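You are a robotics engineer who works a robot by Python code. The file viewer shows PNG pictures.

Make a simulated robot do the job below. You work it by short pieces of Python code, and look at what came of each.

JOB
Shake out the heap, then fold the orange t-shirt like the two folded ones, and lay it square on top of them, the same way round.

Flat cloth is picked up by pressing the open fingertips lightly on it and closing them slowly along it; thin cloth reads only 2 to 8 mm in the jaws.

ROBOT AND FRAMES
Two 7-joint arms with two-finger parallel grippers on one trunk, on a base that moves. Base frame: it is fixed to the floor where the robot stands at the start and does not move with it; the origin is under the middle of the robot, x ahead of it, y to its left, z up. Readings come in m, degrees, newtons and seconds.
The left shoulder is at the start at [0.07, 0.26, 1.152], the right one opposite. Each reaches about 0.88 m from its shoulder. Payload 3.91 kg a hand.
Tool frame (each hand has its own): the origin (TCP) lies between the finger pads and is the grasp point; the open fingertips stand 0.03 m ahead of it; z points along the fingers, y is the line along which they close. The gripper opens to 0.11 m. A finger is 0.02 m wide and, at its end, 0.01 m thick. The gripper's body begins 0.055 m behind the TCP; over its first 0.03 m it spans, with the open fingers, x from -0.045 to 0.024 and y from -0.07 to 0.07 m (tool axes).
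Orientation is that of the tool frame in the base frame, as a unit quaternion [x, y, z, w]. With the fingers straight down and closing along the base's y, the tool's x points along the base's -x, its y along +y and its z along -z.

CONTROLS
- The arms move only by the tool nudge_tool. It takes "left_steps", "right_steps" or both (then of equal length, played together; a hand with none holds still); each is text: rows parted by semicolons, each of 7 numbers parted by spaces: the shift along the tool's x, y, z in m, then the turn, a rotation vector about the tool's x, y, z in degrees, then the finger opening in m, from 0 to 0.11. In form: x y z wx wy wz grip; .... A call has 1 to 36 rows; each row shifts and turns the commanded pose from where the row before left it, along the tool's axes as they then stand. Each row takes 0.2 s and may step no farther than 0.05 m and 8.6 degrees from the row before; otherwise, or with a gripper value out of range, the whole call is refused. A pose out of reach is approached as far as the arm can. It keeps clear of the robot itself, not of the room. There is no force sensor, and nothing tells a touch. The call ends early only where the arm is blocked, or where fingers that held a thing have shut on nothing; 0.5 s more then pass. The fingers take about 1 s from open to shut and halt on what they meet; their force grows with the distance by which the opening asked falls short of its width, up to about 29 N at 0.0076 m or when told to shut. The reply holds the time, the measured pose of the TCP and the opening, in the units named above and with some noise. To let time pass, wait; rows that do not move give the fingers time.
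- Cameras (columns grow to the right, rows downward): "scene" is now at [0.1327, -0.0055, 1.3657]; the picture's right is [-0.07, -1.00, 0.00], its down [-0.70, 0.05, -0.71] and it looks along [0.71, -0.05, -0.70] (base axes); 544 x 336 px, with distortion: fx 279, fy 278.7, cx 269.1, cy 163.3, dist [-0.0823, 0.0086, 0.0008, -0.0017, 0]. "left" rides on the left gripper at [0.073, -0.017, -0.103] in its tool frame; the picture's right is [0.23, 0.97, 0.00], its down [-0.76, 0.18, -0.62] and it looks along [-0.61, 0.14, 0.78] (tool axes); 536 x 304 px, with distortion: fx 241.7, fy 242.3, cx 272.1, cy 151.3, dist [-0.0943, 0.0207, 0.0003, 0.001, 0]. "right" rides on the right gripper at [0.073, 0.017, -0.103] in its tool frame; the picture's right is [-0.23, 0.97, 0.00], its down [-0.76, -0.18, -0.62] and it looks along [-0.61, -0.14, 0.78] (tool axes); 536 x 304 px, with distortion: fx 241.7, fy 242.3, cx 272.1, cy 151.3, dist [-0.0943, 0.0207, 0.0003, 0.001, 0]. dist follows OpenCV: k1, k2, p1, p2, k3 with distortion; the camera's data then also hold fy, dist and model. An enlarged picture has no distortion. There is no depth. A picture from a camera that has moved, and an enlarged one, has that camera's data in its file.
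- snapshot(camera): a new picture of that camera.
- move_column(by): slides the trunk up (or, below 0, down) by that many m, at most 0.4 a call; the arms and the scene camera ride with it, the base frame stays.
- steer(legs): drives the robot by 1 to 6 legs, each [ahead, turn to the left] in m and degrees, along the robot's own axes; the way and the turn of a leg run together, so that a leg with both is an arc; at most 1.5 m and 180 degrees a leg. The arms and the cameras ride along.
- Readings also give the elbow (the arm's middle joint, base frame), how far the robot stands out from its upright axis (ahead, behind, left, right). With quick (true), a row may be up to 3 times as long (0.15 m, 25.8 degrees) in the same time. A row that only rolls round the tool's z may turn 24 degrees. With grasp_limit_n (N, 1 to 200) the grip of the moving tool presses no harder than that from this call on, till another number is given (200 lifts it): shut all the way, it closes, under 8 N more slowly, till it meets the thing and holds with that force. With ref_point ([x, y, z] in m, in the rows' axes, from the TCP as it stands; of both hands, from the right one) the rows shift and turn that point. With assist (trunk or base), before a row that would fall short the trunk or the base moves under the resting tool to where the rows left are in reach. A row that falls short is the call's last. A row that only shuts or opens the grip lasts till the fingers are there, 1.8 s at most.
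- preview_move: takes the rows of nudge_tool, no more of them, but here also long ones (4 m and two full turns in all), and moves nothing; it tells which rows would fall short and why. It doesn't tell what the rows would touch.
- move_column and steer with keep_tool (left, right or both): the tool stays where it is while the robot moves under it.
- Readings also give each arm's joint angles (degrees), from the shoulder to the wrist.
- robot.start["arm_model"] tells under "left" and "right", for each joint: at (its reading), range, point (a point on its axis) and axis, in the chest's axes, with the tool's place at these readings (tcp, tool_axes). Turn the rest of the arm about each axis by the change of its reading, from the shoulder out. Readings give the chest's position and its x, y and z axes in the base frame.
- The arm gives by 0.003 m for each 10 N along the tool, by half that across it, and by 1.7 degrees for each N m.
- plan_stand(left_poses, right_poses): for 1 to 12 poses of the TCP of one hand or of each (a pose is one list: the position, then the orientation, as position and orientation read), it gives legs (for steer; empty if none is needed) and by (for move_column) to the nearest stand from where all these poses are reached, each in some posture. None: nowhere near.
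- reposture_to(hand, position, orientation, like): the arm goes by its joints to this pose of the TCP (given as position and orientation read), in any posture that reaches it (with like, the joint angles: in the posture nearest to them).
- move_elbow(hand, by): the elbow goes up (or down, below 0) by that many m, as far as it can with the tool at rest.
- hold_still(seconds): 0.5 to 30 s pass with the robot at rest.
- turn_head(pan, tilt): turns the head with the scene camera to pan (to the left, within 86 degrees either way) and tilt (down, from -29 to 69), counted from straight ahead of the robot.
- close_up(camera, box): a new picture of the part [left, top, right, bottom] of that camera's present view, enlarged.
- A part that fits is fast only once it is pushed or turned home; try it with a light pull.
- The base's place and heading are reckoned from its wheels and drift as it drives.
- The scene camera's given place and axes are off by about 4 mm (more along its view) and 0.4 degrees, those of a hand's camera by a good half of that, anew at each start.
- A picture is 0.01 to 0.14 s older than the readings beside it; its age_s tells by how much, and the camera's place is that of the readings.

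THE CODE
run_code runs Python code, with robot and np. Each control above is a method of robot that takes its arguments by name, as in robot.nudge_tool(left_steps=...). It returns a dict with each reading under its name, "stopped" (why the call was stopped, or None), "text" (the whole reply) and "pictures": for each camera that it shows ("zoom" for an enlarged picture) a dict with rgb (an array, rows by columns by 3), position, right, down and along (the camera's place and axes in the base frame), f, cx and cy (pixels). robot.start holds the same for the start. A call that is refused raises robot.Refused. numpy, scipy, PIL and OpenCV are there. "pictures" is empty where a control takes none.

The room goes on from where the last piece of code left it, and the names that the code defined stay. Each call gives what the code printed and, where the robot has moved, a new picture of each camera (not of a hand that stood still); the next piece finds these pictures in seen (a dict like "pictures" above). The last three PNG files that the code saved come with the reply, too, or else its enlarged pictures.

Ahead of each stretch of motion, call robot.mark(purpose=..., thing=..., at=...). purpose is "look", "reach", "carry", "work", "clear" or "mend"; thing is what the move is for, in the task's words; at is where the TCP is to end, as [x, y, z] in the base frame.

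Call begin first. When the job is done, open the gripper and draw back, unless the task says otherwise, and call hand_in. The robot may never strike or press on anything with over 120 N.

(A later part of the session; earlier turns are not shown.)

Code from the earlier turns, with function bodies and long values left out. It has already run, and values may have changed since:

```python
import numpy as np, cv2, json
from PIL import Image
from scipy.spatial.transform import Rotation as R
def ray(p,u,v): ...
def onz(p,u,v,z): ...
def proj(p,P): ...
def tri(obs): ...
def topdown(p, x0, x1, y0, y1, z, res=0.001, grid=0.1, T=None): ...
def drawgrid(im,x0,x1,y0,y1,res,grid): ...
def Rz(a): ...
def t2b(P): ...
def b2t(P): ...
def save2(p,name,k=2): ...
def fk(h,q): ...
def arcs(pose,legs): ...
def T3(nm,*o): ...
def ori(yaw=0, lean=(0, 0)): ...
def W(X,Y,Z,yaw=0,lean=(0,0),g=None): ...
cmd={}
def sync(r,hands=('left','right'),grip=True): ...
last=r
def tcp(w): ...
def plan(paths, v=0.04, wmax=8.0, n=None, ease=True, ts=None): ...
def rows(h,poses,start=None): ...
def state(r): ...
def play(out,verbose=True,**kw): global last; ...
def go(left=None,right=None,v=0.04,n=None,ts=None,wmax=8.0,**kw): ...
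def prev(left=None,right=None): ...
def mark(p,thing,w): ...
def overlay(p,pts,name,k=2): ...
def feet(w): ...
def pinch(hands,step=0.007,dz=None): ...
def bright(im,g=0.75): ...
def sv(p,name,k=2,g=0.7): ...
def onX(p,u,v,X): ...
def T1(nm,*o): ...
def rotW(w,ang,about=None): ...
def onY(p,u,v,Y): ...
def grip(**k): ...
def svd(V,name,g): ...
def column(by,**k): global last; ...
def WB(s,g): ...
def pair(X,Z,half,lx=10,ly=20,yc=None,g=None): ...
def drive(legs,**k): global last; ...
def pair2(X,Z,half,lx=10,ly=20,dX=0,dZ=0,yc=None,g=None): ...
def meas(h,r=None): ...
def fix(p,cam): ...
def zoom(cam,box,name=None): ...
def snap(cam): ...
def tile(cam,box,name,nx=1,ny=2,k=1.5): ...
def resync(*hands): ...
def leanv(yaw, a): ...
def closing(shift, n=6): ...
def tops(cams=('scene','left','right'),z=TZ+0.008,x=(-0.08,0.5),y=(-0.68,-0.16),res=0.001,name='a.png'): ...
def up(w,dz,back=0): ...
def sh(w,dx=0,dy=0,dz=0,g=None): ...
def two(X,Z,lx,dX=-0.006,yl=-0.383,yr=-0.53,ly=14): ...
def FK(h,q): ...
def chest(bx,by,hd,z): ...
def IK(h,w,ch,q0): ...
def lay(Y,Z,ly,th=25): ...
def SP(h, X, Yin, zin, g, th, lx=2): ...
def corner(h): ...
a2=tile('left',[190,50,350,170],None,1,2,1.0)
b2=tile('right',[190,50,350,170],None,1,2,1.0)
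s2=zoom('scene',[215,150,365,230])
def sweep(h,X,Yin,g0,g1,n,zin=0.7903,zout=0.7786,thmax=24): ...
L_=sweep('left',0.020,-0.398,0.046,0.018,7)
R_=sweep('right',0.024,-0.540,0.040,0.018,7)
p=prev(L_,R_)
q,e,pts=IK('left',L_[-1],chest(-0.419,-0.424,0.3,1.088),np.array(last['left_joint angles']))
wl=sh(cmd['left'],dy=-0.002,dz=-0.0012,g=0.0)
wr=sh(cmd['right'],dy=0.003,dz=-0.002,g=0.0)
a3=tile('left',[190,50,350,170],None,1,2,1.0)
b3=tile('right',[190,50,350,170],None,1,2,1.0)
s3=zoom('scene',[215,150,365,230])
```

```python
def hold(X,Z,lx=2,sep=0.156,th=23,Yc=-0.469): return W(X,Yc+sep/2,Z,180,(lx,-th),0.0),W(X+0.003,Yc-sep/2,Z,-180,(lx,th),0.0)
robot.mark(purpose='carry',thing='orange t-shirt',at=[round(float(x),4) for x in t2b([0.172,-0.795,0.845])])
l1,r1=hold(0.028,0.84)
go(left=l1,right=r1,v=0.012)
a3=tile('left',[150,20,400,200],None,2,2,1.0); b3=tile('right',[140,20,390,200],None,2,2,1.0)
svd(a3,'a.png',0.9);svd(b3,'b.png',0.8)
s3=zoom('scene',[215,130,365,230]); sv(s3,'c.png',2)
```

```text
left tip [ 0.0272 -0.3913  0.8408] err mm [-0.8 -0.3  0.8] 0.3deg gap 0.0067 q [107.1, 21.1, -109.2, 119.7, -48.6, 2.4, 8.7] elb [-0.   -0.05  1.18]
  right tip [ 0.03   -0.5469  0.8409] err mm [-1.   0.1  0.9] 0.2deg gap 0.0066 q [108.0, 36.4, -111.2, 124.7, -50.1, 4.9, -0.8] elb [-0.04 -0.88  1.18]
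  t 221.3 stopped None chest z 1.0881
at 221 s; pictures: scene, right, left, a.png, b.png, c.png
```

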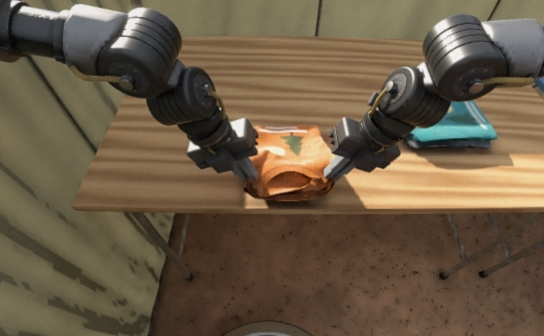

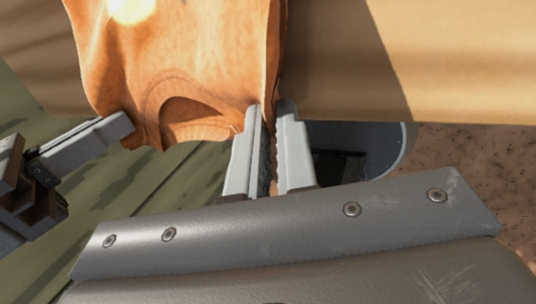

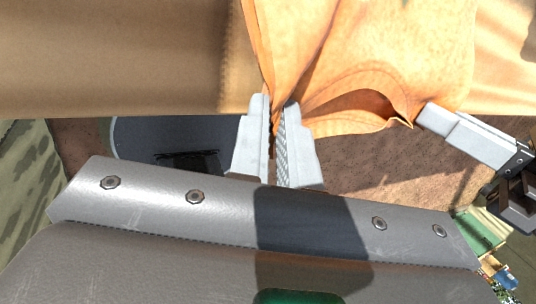

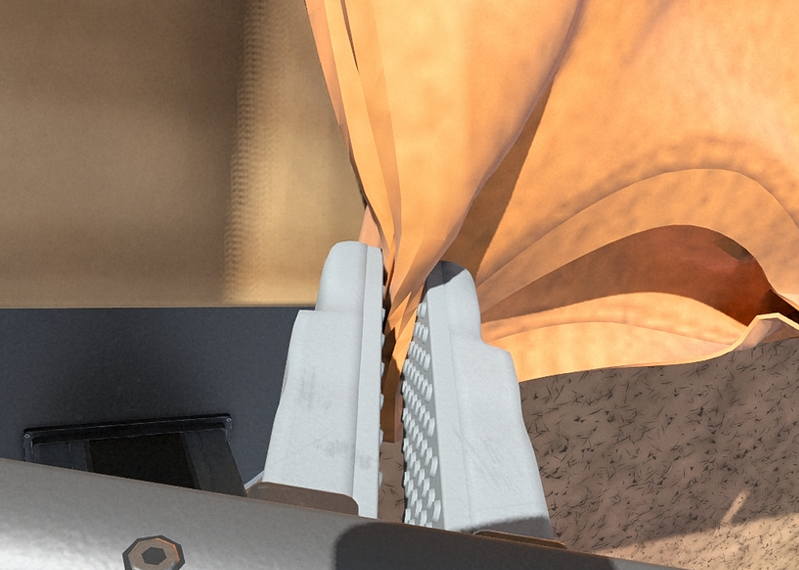

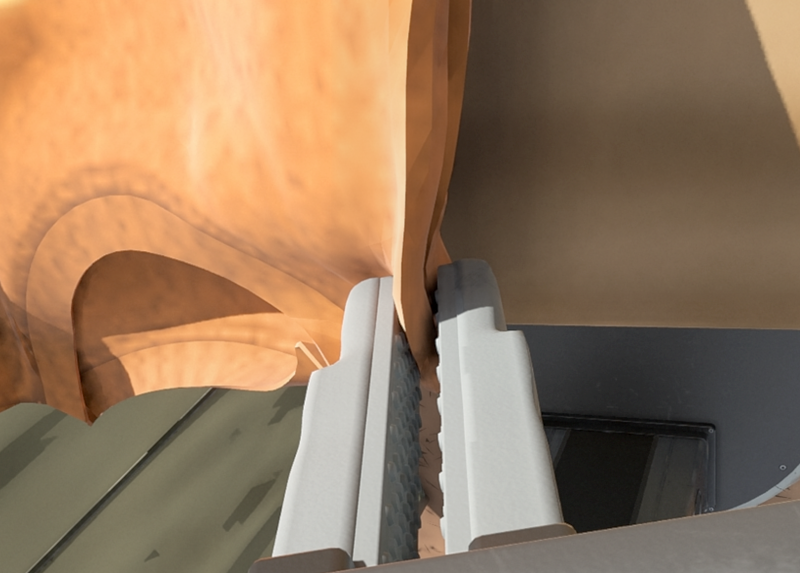

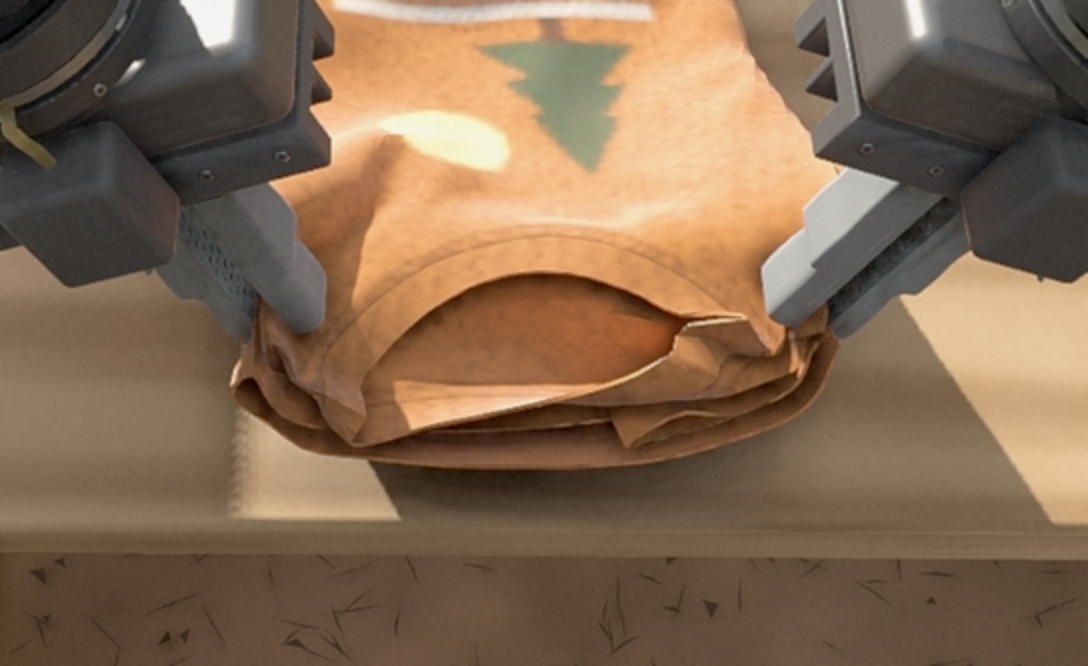

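```python
def lay(Y,Z,ly,th=20,Xc=0.249,sep=0.158,g=0.0): return W(Xc+sep/2,Y,Z,90,(-th,ly),g),W(Xc-sep/2,Y,Z,-270,(th,ly),g)
seq=[lay(-0.975,1.04,0,16),lay(-0.97,1.0,0,16),lay(-0.88,0.93,0,18),lay(-0.805,0.825,-2,23),lay(-0.80,0.88,-2,23)]
for st in [(-0.2,-0.6,-45,1.09),(-0.2,-0.6,-45,1.2),(-0.18,-0.58,-50,1.2),(-0.18,-0.58,-50,1.09),(-0.2,-0.63,-40,1.2),(-0.17,-0.6,-45,1.2)]:
    ch=chest(*st);print(st)
    for k,h in enumerate(('left','right')):
        q=np.array(last[h+'_joint angles']);q[6]=0
        for s_ in seq:
            q,e,pts=IK(h,s_[k],ch,q);print('   ',h,np.round(q),round(e,1),'elb',pts[3].round(2))
```

```text
(-0.2, -0.6, -45, 1.09)
    left [ 125.   -3. -144.   48.  -61.   77.  -79.] 16.0 elb [ 0.23 -0.72  1.29]
    left [ 121.   -4. -144.   47.  -63.   75.  -82.] 5.9 elb [ 0.24 -0.73  1.26]
    left [ 121.   16. -131.   78.  -58.   53.  -72.] 0.0 elb [ 0.32 -0.64  1.26]
    left [ 113.   31. -131.   93.  -50.   39.  -71.] 0.0 elb [ 0.38 -0.57  1.2 ]
    left [ 119.   32. -131.   94.  -54.   44.  -70.] 0.0 elb [ 0.37 -0.55  1.23]
    right [ 127.    8. -100.   94.  -70.   25.   46.] 0.0 elb [-0.14 -1.07  1.31]
    right [ 123.    9. -100.   98.  -68.   20.   50.] 0.0 elb [-0.13 -1.08  1.29]
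    right [118.   0. -99. 108. -65.   7.  67.] 0.0 elb [-0.08 -1.05  1.26]
    right [ 108.  -13. -105.  113.  -64.  -14.   80.] 0.0 elb [-0.01 -1.    1.19]
    right [114. -12. -99. 114. -66.  -7.  82.] 0.0 elb [-0.02 -0.99  1.24]
(-0.2, -0.6, -45, 1.2)
    left [ 116.   -2. -144.   53.  -50.   68.  -70.] 0.0 elb [ 0.26 -0.73  1.35]
    left [ 113.    0. -141.   56.  -49.   62.  -70.] 0.0 elb [ 0.27 -0.73  1.33]
    left [ 112.   16. -137.   80.  -44.   44.  -66.] 0.0 elb [ 0.34 -0.65  1.32]
    left [ 102.   27. -140.   88.  -37.   34.  -70.] 0.0 elb [ 0.38 -0.6   1.25]
    left [ 109.   29. -139.   92.  -40.   37.  -69.] 0.0 elb [ 0.38 -0.58  1.29]
    right [ 116.    9. -103.  101.  -65.   11.   51.] 0.0 elb [-0.11 -1.1   1.36]
    right [ 112.    8. -105.  103.  -63.    6.   52.] 0.0 elb [-0.1  -1.1   1.34]
    right [ 105.   -2. -106.  108.  -62.   -7.   65.] 0.0 elb [-0.05 -1.06  1.29]
    right [  93.  -15. -115.  106.  -60.  -27.   73.] 0.0 elb [ 0.01 -1.    1.21]
    right [ 100.  -15. -109.  110.  -64.  -21.   78.] 0.0 elb [ 0.   -1.    1.25]
(-0.18, -0.58, -50, 1.2)
    left [ 120.    4. -144.   63.  -43.   63.  -60.] 0.0 elb [ 0.29 -0.72  1.37]
    left [ 117.    6. -143.   66.  -42.   58.  -59.] 0.0 elb [ 0.3  -0.72  1.35]
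    left [ 115.   20. -142.   87.  -37.   41.  -58.] 0.0 elb [ 0.36 -0.66  1.33]
    left [ 105.   30. -144.   94.  -31.   30.  -64.] 0.0 elb [ 0.41 -0.61  1.26]
    left [ 112.   32. -144.   99.  -34.   33.  -62.] 0.0 elb [ 0.41 -0.59  1.3 ]
    right [ 116.    7. -103.   99.  -64.   13.   45.] 0.0 elb [-0.13 -1.08  1.36]
    right [ 112.    6. -105.  100.  -62.    8.   46.] 0.0 elb [-0.12 -1.08  1.33]
    right [ 105.   -3. -106.  107.  -61.   -6.   60.] 0.0 elb [-0.06 -1.05  1.29]
    right [  93.  -15. -114.  106.  -58.  -27.   68.] 0.0 elb [-0.01 -1.    1.2 ]
    right [  99.  -14. -109.  110.  -62.  -21.   73.] 0.0 elb [-0.01 -0.99  1.25]
(-0.18, -0.58, -50, 1.09)
    left [ 126.   -1. -144.   50.  -66.   76.  -80.] 8.0 elb [ 0.25 -0.73  1.29]
    left [ 122.    0. -142.   52.  -66.   72.  -80.] 0.0 elb [ 0.27 -0.73  1.27]
    left [ 122.   22. -129.   84.  -59.   49.  -66.] 0.0 elb [ 0.36 -0.63  1.26]
    left [ 114.   36. -130.   99.  -50.   35.  -66.] 0.0 elb [ 0.41 -0.56  1.2 ]
    left [ 120.   37. -129.  100.  -54.   40.  -65.] 0.0 elb [ 0.41 -0.55  1.23]
    right [ 127.    6. -100.   91.  -69.   27.   41.] 0.0 elb [-0.15 -1.04  1.31]
    right [ 123.    7. -100.   95.  -67.   21.   44.] 0.0 elb [-0.14 -1.06  1.29]
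    right [117.  -0. -98. 107. -64.   8.  62.] 0.0 elb [-0.09 -1.04  1.26]
    right [ 108.  -13. -105.  113.  -62.  -14.   76.] 0.0 elb [-0.02 -0.99  1.19]
    right [114. -12. -99. 114. -65.  -7.  77.] 0.0 elb [-0.04 -0.99  1.23]
(-0.2, -0.63, -40, 1.2)
    left [ 117.   -5. -144.   55.  -45.   69.  -68.] 0.0 elb [ 0.25 -0.73  1.35]
    left [ 114.   -3. -142.   58.  -45.   63.  -68.] 0.0 elb [ 0.27 -0.73  1.33]
    left [ 113.   12. -139.   81.  -41.   45.  -65.] 0.0 elb [ 0.33 -0.66  1.32]
    left [ 103.   22. -142.   87.  -34.   36.  -70.] 0.0 elb [ 0.37 -0.61  1.26]
    left [ 110.   24. -142.   92.  -36.   38.  -69.] 0.0 elb [ 0.37 -0.59  1.3 ]
    right [ 118.   12. -104.  109.  -65.    9.   60.] 0.0 elb [-0.09 -1.13  1.37]
    right [ 114.   11. -106.  111.  -63.    4.   61.] 0.0 elb [-0.07 -1.13  1.34]
    right [ 107.   -1. -107.  114.  -63.   -9.   75.] 0.0 elb [-0.01 -1.08  1.3 ]
    right [  94.  -16. -116.  109.  -62.  -28.   83.] 0.0 elb [ 0.04 -1.    1.21]
    right [ 101.  -16. -110.  113.  -66.  -22.   88.] 0.0 elb [ 0.04 -1.    1.26]
(-0.17, -0.6, -45, 1.2)
    left [ 120.   -0. -144.   64.  -38.   64.  -57.] 0.0 elb [ 0.29 -0.72  1.37]
    left [ 117.    1. -143.   66.  -37.   59.  -56.] 0.0 elb [ 0.3  -0.72  1.35]
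    left [ 116.   14. -143.   88.  -33.   42.  -55.] 0.0 elb [ 0.36 -0.66  1.34]
    left [ 105.   25. -144.   94.  -30.   31.  -63.] 0.0 elb [ 0.41 -0.61  1.27]
    left [ 112.   27. -143.   98.  -32.   34.  -62.] 0.0 elb [ 0.41 -0.59  1.31]
    right [ 118.   12. -104.  109.  -64.   10.   54.] 0.0 elb [-0.1  -1.11  1.37]
    right [ 114.   11. -106.  110.  -63.    5.   55.] 0.0 elb [-0.09 -1.11  1.34]
    right [ 106.    0. -107.  116.  -62.   -9.   70.] 0.0 elb [-0.03 -1.07  1.3 ]
    right [  94.  -14. -116.  113.  -61.  -30.   78.] 0.0 elb [ 0.03 -1.    1.21]
    right [ 101.  -14. -110.  117.  -65.  -23.   84.] 0.0 elb [ 0.03 -1.    1.26]
at 221 s; pictures: none, as the robot has not moved
```

```python
l1,r1=hold(0.045,0.89,lx=0,th=21,sep=0.158); l2,r2=hold(0.075,0.94,lx=-4,th=18,sep=0.159)
p=prev([l1,l2],[r1,r2])
if 'every row' in p['text']:
    go(left=[l1,l2],right=[r1,r2],v=0.02)
    column(0.11)
    a3=snap('left');b3=snap('right');sv(a3,'a.png',2,0.9);sv(b3,'b.png',2,0.8)
    s3=zoom('scene',[190,60,390,210]); sv(s3,'c.png',2)
```

```text
every row is in reach
  left tip [ 0.0737 -0.39    0.9412] err mm [-1.3 -0.5  1.2] 0.1deg gap 0.0067 q [118.0, 16.9, -107.2, 102.1, -55.8, 28.9, 3.1] elb [-0.02 -0.08  1.25]
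  right tip [ 0.0769 -0.5478  0.9413] err mm [-1.1  0.7  1.3] 0.2deg gap 0.0066 q [119.4, 29.5, -109.4, 107.1, -59.3, 30.2, -5.4] elb [-0.04 -0.84  1.25]
  t 223.2 stopped None chest z 1.0886
  left tip [ 0.0739 -0.3905  1.0498] err mm [0. 0. 0.] 0.0deg gap 0.0067 q [118.5, 16.8, -108.0, 102.3, -54.7, 29.1, 3.6] elb [-0.02 -0.08  1.37]
  right tip [ 0.077  -0.5474  1.0507] err mm [0. 0. 0.] 0.0deg gap 0.0066 q [119.8, 29.4, -110.0, 107.3, -58.6, 30.3, -5.2] elb [-0.04 -0.84  1.36]
  t 225.3 stopped None chest z 1.1978
at 226 s; pictures: scene, right, left, a.png, b.png, c.png
```

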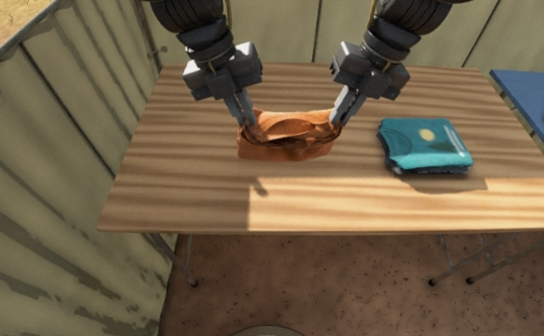

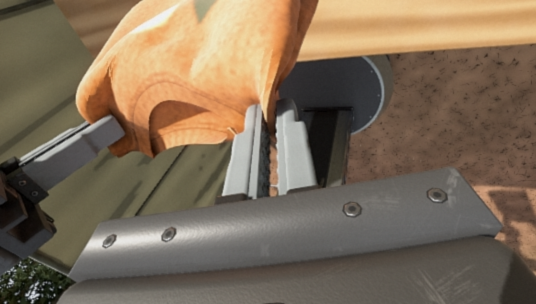

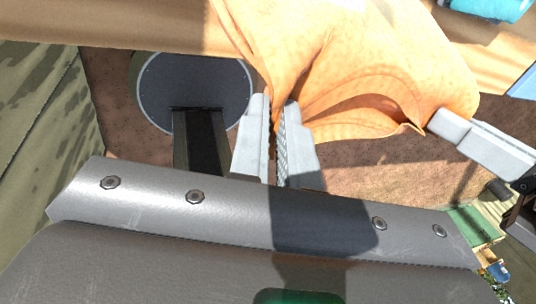

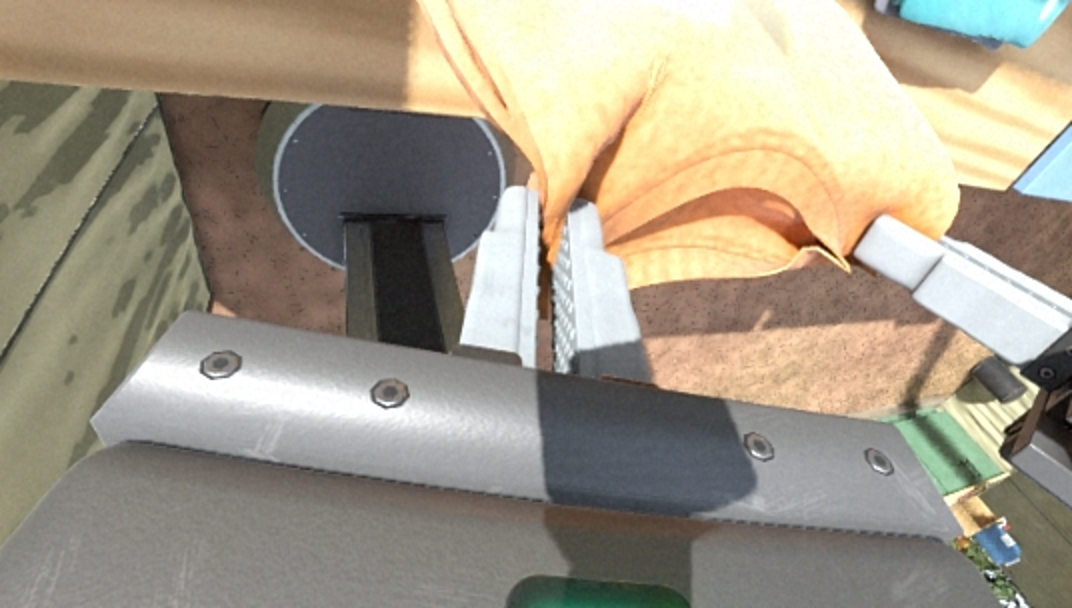

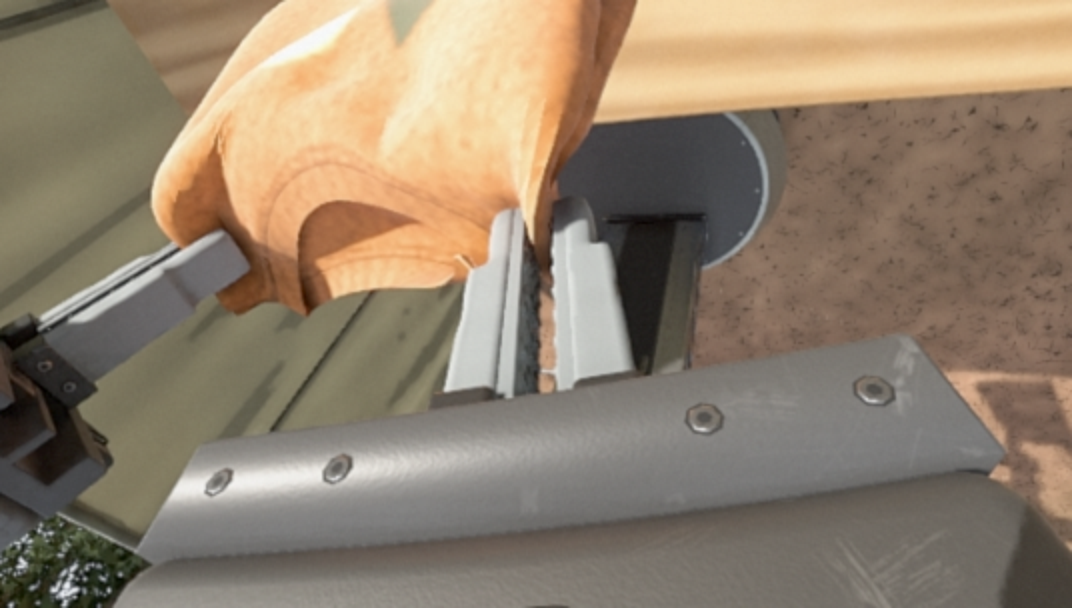

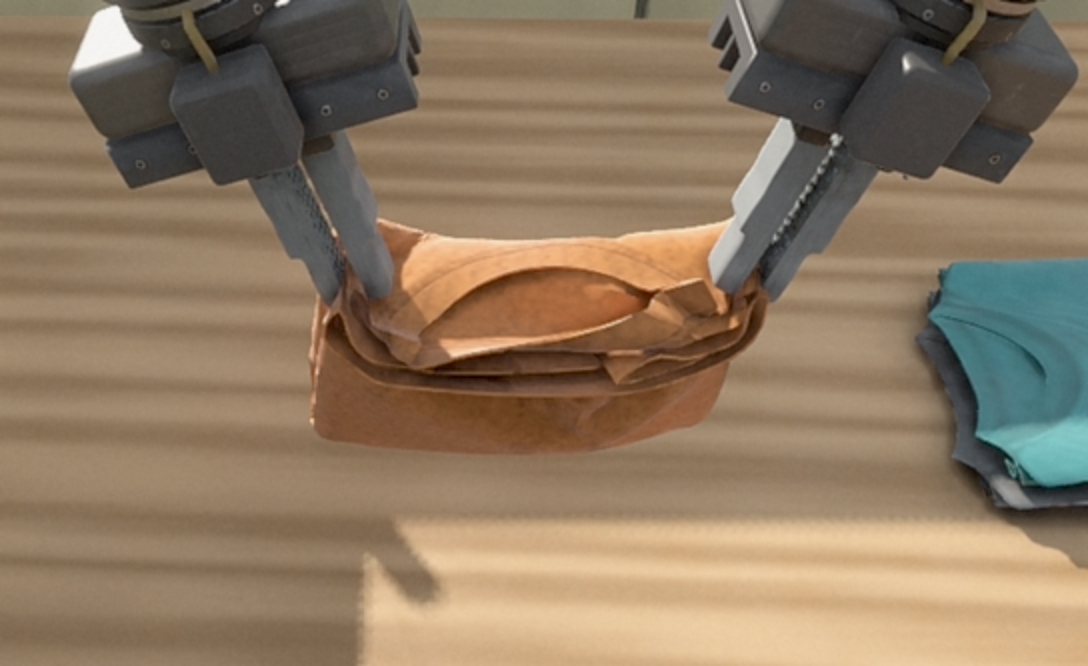

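```python
for z in (0.84,0.86,0.88,0.90,0.92):
    A=b2t(onz(s3,314/2,430/2,z));B=b2t(onz(s3,712/2,415/2,z));print(z,A,B,np.linalg.norm(A-B))
S0=tile('scene',[360,100,490,190],None,2,2,1.0); svd(S0,'a.png',0.8)
Image.fromarray(bright(topdown(S0,0.1,0.4,-1.05,-0.72,0.81,0.0005,grid=0.05,T=t2b),0.8)).save('b.png')
F0=snap('scene'); sv(F0,'c.png',2)
```

```text
0.84 [ 0.1668 -0.3448  0.84  ] [ 0.1803 -0.5862  0.84  ] 0.24174782185323881
0.86 [ 0.1504 -0.3478  0.86  ] [ 0.1634 -0.5806  0.86  ] 0.23312474145416814
0.88 [ 0.134  -0.3508  0.88  ] [ 0.1465 -0.575   0.88  ] 0.22450166105509742
0.9 [ 0.1176 -0.3538  0.9   ] [ 0.1296 -0.5694  0.9   ] 0.21587858065602647
0.92 [ 0.1012 -0.3568  0.92  ] [ 0.1127 -0.5638  0.92  ] 0.20725550025695563
at 226 s; pictures: a.png, b.png, c.png
```

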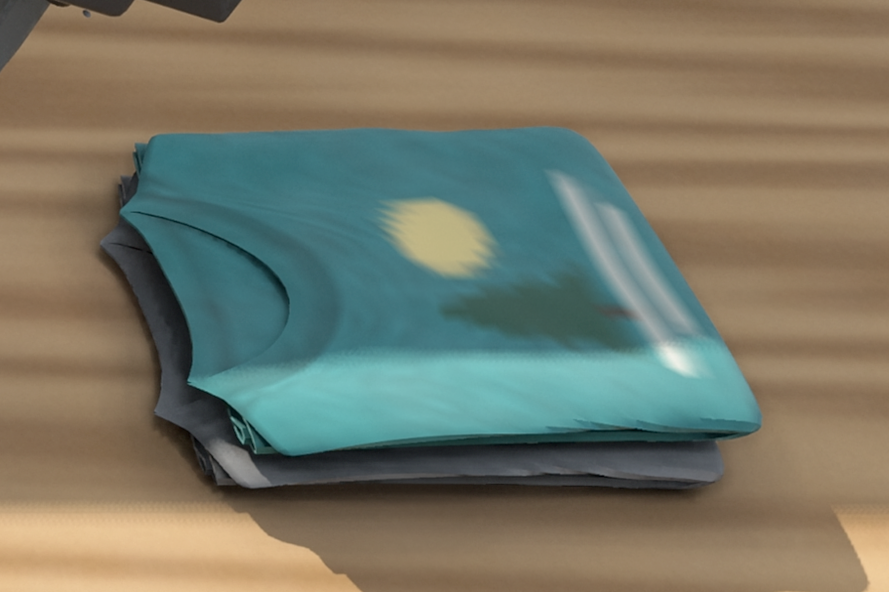

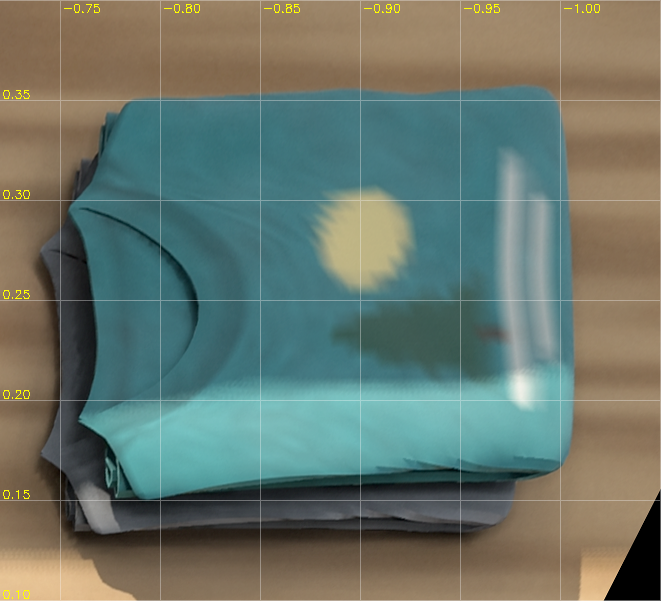

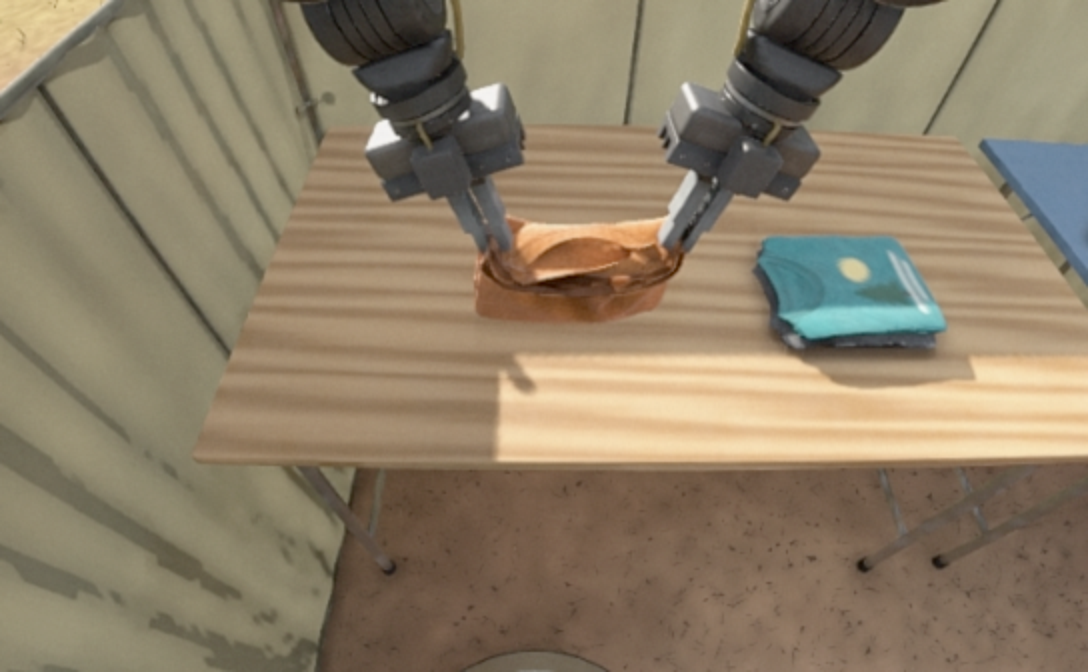

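```python
drive([[0.10,-36],[0.195,-12.3]])
F1=snap('scene'); sv(F1,'c.png',2)
Image.fromarray(bright(topdown(tile('scene',[120,60,340,260],None,2,2,1.0),0.1,0.4,-1.05,-0.72,0.81,0.0005,grid=0.05,T=t2b),0.8)).save('b.png')
```

```text
left tip [ 0.1722 -0.9152  1.0518] err mm [0. 0. 0.] 0.0deg gap 0.0067 q [118.7, 16.8, -108.0, 102.3, -54.9, 29.2, 3.1] elb [ 0.34 -0.64  1.37]
  right tip [ 0.0581 -1.0248  1.0521] err mm [0. 0. 0.] 0.0deg gap 0.0065 q [119.8, 29.4, -109.9, 107.1, -58.7, 30.4, -5.4] elb [-0.24 -1.14  1.36]
  t 229.4 stopped None chest z 1.1978
  robot (table frame) [-0.1882 -0.5739] -47.1
at 231 s; pictures: scene, right, left, c.png, b.png
```

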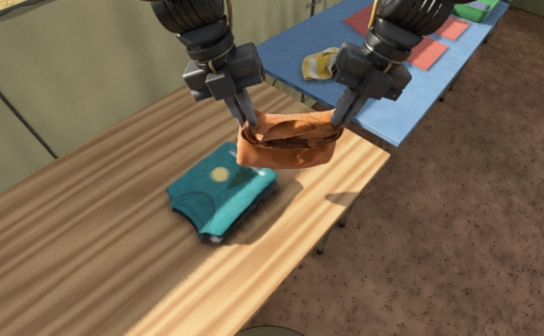

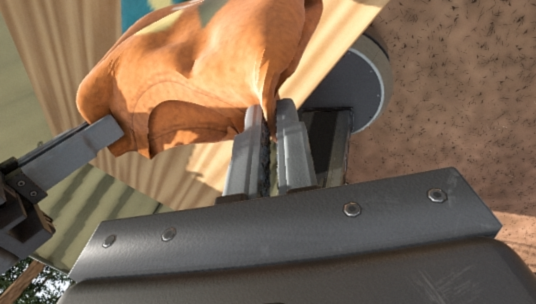

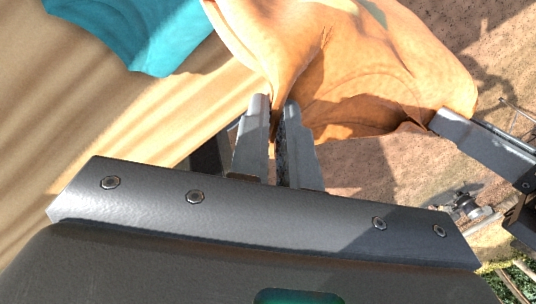

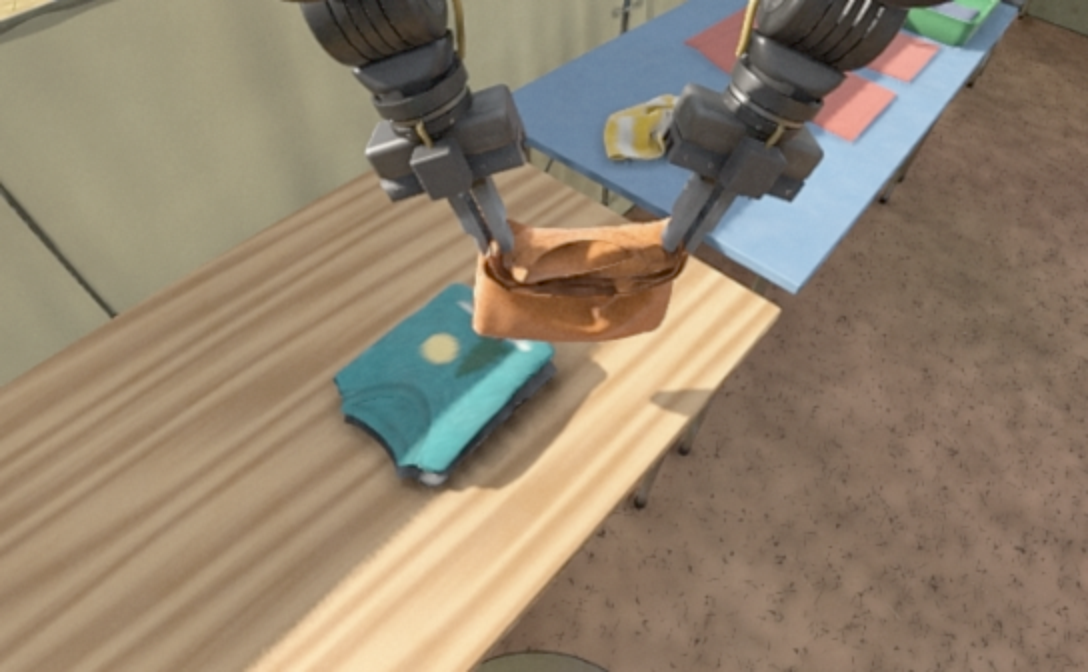

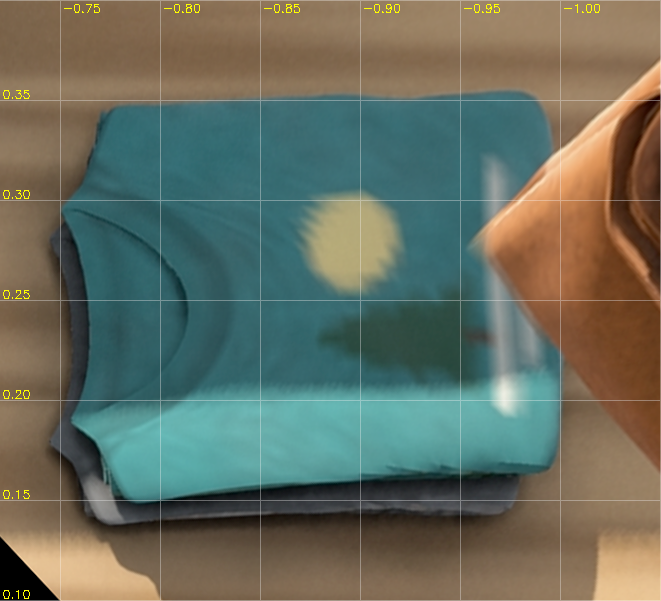

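```python
S1=tile('scene',[160,135,285,250],None,2,2,1.0); svd(S1,'a.png',0.8)
L1=tile('left',[40,0,230,100],None,2,1,1.0); svd(L1,'b.png',1.0)
P1=zoom('scene',[222,95,358,180]); sv(P1,'c.png',2)
print(S1['rgb'].shape,L1['rgb'].shape)
```

```text
(604, 656, 3) (308, 572, 3)
at 231 s; pictures: a.png, b.png, c.png
```

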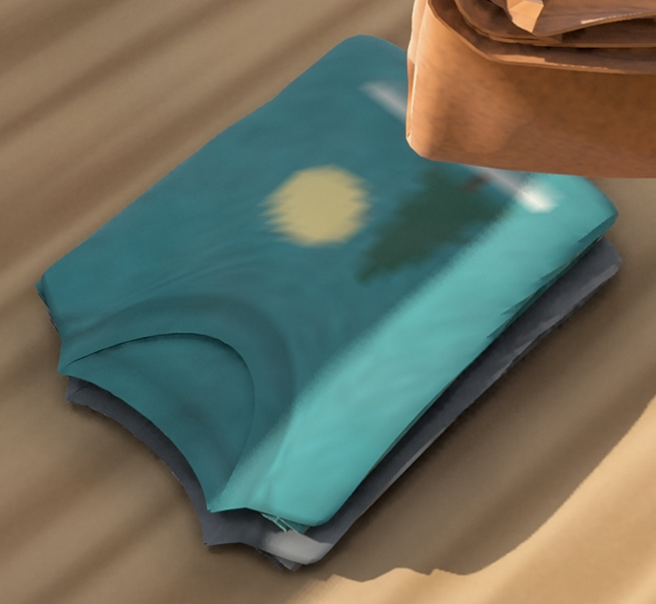

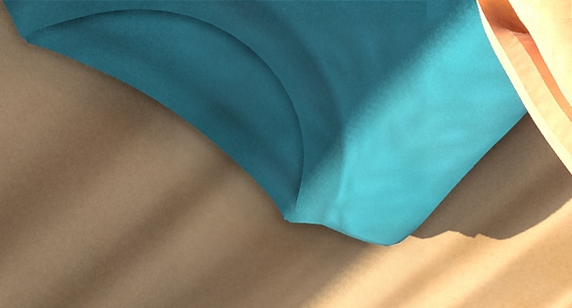

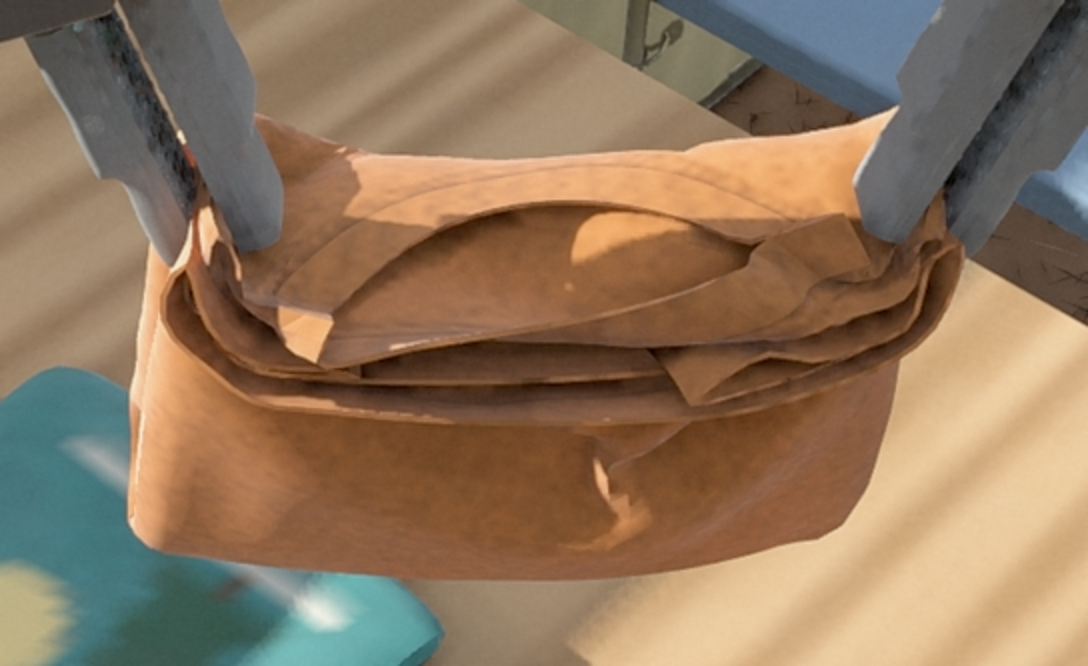

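```python
T1('neck far',(S1,59,372),(L1,27,43))
T1('neck near',(S1,209,511),(L1,285,219))
T1('shoulder near',(S1,312,526),(L1,390,245))
T1('collar low',(S1,233,343),(L1,245,48))
for z in (0.81,0.82,0.825):
    print(z,[b2t(onz(S1,u,v,z))[:2].round(3).tolist() for u,v in [(46,272),(59,372),(209,511),(315,526),(618,212),(360,35),(315,205)]])
```

```text
neck far [ 0.2984 -0.7519  0.8041] [0.0004, 0.0004]
neck near [ 0.193  -0.7565  0.8033] [0.0001, 0.0001]
shoulder near [ 0.1518 -0.783   0.8077] [0.0012, 0.0012]
collar low [ 0.2489 -0.8153  0.8094] [0.0008, 0.0008]
0.81 [[0.346, -0.779], [0.295, -0.751], [0.19, -0.756], [0.151, -0.783], [0.166, -0.995], [0.351, -0.987], [0.281, -0.894]]
0.82 [[0.338, -0.777], [0.288, -0.75], [0.185, -0.754], [0.146, -0.781], [0.161, -0.99], [0.343, -0.982], [0.274, -0.891]]
0.825 [[0.334, -0.776], [0.285, -0.749], [0.182, -0.754], [0.144, -0.78], [0.159, -0.987], [0.339, -0.979], [0.271, -0.889]]
at 231 s; pictures: none, as the robot has not moved
```

```python
def PP(Xc,Yc,Z,hd=-88,lx=-4,th=18,sep=0.158,g=0.0):
    c=t2b([Xc,Yc,Z])
    l=W(Xc-0.0015,Yc+sep/2,Z,180,(lx,-th),g);r=W(Xc+0.0015,Yc-sep/2,Z,-180,(lx,th),g)
    return rotW(l,hd,c),rotW(r,hd,c)
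cur=PP(0.115,-0.97,1.052,-47.3)
print([ (b2t(w['tip']).round(4),np.degrees(R.from_matrix(w['R'].T@cmd[h]['R']).magnitude()).round(1),cmd[h]['g']) for w,h in zip(cur,('left','right'))])
ws=[PP(0.115+(0.253-0.115)*u,-0.97+0.035*u,1.052-0.004*u,-47.3-40.7*u) for u in (0.25,0.5,0.75,1.0)]
lay_=[PP(0.253,-0.93,1.0),PP(0.251,-0.86,0.93),PP(0.249,-0.803,0.825,lx=2,th=23)]
p=prev([w[0] for w in ws+lay_],[w[1] for w in ws+lay_])
if 'every row' in p['text']:
    robot.mark(purpose='carry',thing='orange t-shirt',at=[round(float(x),4) for x in tcp(lay_[-1][1])])
    go(left=[w[0] for w in ws],right=[w[1] for w in ws],v=0.02,wmax=4)
    F2=snap('scene'); sv(F2,'c.png',2)
    P2=tile('scene',[140,70,320,250],None,2,2,1.2); svd(P2,'a.png',0.8)
```

```text
[(array([ 0.172 , -0.9153,  1.052 ]), np.float64(0.3), 0), (array([ 0.058 , -1.0247,  1.052 ]), np.float64(0.2), 0)]
every row is in reach
  left tip [ 0.3324 -0.9318  1.0474] err mm [ 0.5 -1.  -0.6] 0.1deg gap 0.0066 q [119.8, 2.3, -144.6, 60.4, -50.0, 69.1, -66.9] elb [ 0.28 -0.7   1.36]
  right tip [ 0.1744 -0.9404  1.047 ] err mm [ 0.3 -1.1 -1. ] 0.3deg gap 0.0064 q [116.1, 10.0, -101.7, 102.6, -61.2, 13.5, 48.6] elb [-0.12 -1.08  1.36]
  t 233.5 stopped None chest z 1.198
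at 234 s; pictures: scene, right, left, c.png, a.png
```

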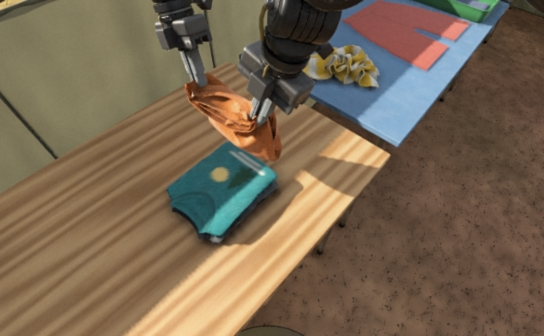

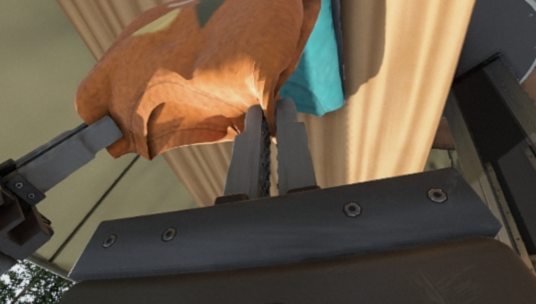

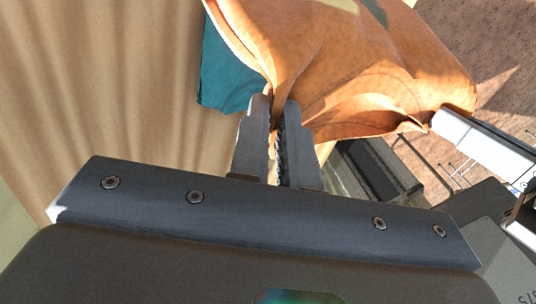

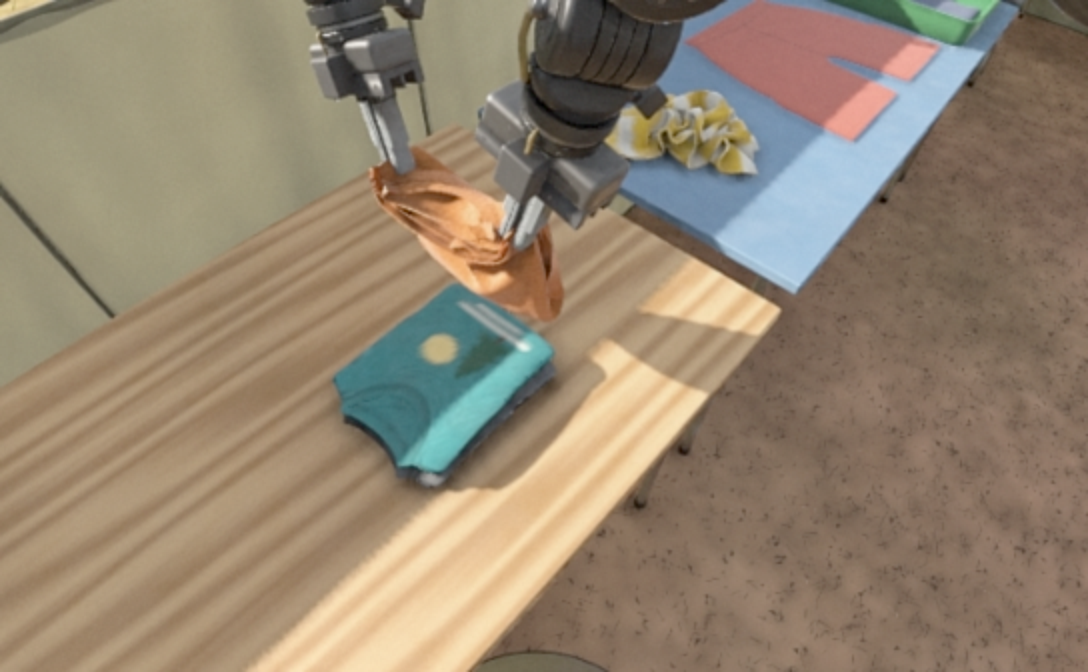

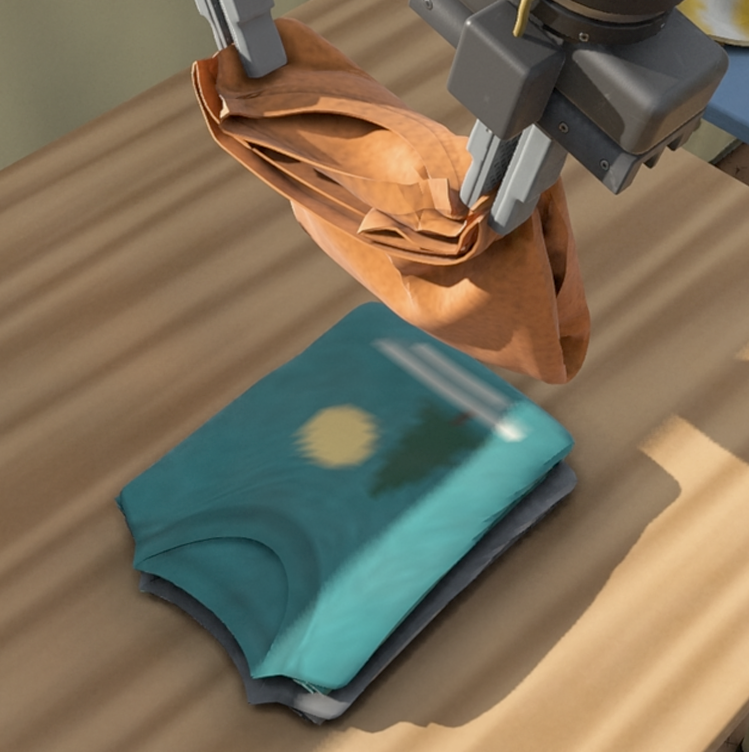

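```python
def moved(p,c0,c1,ang):
    Q=Rz(np.radians(ang));q=dict(p)
    q['position']=c1+Q@(np.array(p['position'])-c0)
    for k in ('right','down','along'): q[k]=Q@np.array(p[k])
    return q
c1=(meas('left')['tip']+meas('right')['tip'])/2
P1m=moved(P1,t2b([0.1152,-0.970,1.052]),c1,-40.7)
T1('near fold corner',(P1m,838/2,533/2),(P2,564,382))
T1('far fold corner',(P1m,135/2,535/2),(P2,295,215))
T1('neck L',(P1m,318/2,362/2),(P2,222,127))
T1('sleeve tip',(P1m,693/2,403/2),(P2,358,232))
for X in (0.15,0.16,0.17): print(X,b2t(onX(P2,564,382,X)))
```

```text
near fold corner [ 0.1597 -0.9738  0.8898] [0.0043, 0.0043]
far fold corner [ 0.3675 -0.9517  0.9034] [0.0023, 0.0023]
neck L [ 0.307  -0.8886  1.0461] [0.0002, 0.0002]
sleeve tip [ 0.2219 -0.8975  1.0262] [0.0002, 0.0002]
0.15 [-0.1588 -1.2282  0.9126]
0.16 [-0.1464 -1.2372  0.8934]
0.17 [-0.1341 -1.2461  0.8742]
at 234 s; pictures: none, as the robot has not moved
```

```python
def arcP(phi,r,Xc,lx=-2,th=19,hd=-88): return PP(Xc,-0.99+r*np.cos(np.radians(phi)),0.815+r*np.sin(np.radians(phi)),hd,lx,th)
ws=[PP(0.250,-0.954,1.005,hd=-89),PP(0.249,-0.955,0.972,hd=-89),arcP(62,0.158,0.249,hd=-88.5),arcP(46,0.164,0.249)]
p=prev([w[0] for w in ws],[w[1] for w in ws])
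if 'every row' in p['text']:
    go(left=[w[0] for w in ws],right=[w[1] for w in ws],v=0.012,wmax=4)
    P3=tile('scene',[140,90,320,250],None,2,2,1.2); svd(P3,'a.png',0.8)
    a3=snap('left');b3=snap('right');sv(a3,'b.png',2,0.9);sv(b3,'c.png',2,0.8)
```

```text
every row is in reach
  left tip [ 0.3285 -0.8726  0.9321] err mm [ 0.6 -0.8 -0.9] 0.1deg gap 0.0066 q [108.4, 18.6, -126.9, 77.9, -57.8, 41.8, -68.7] elb [ 0.36 -0.64  1.3 ]
  right tip [ 0.1708 -0.8806  0.9328] err mm [ 0.7 -0.3 -0.1] 0.4deg gap 0.0064 q [105.2, 2.3, -106.3, 109.3, -58.2, -5.6, 57.8] elb [-0.07 -1.07  1.29]
  t 237.4 stopped None chest z 1.1973
at 238 s; pictures: scene, right, left, a.png, b.png, c.png
```

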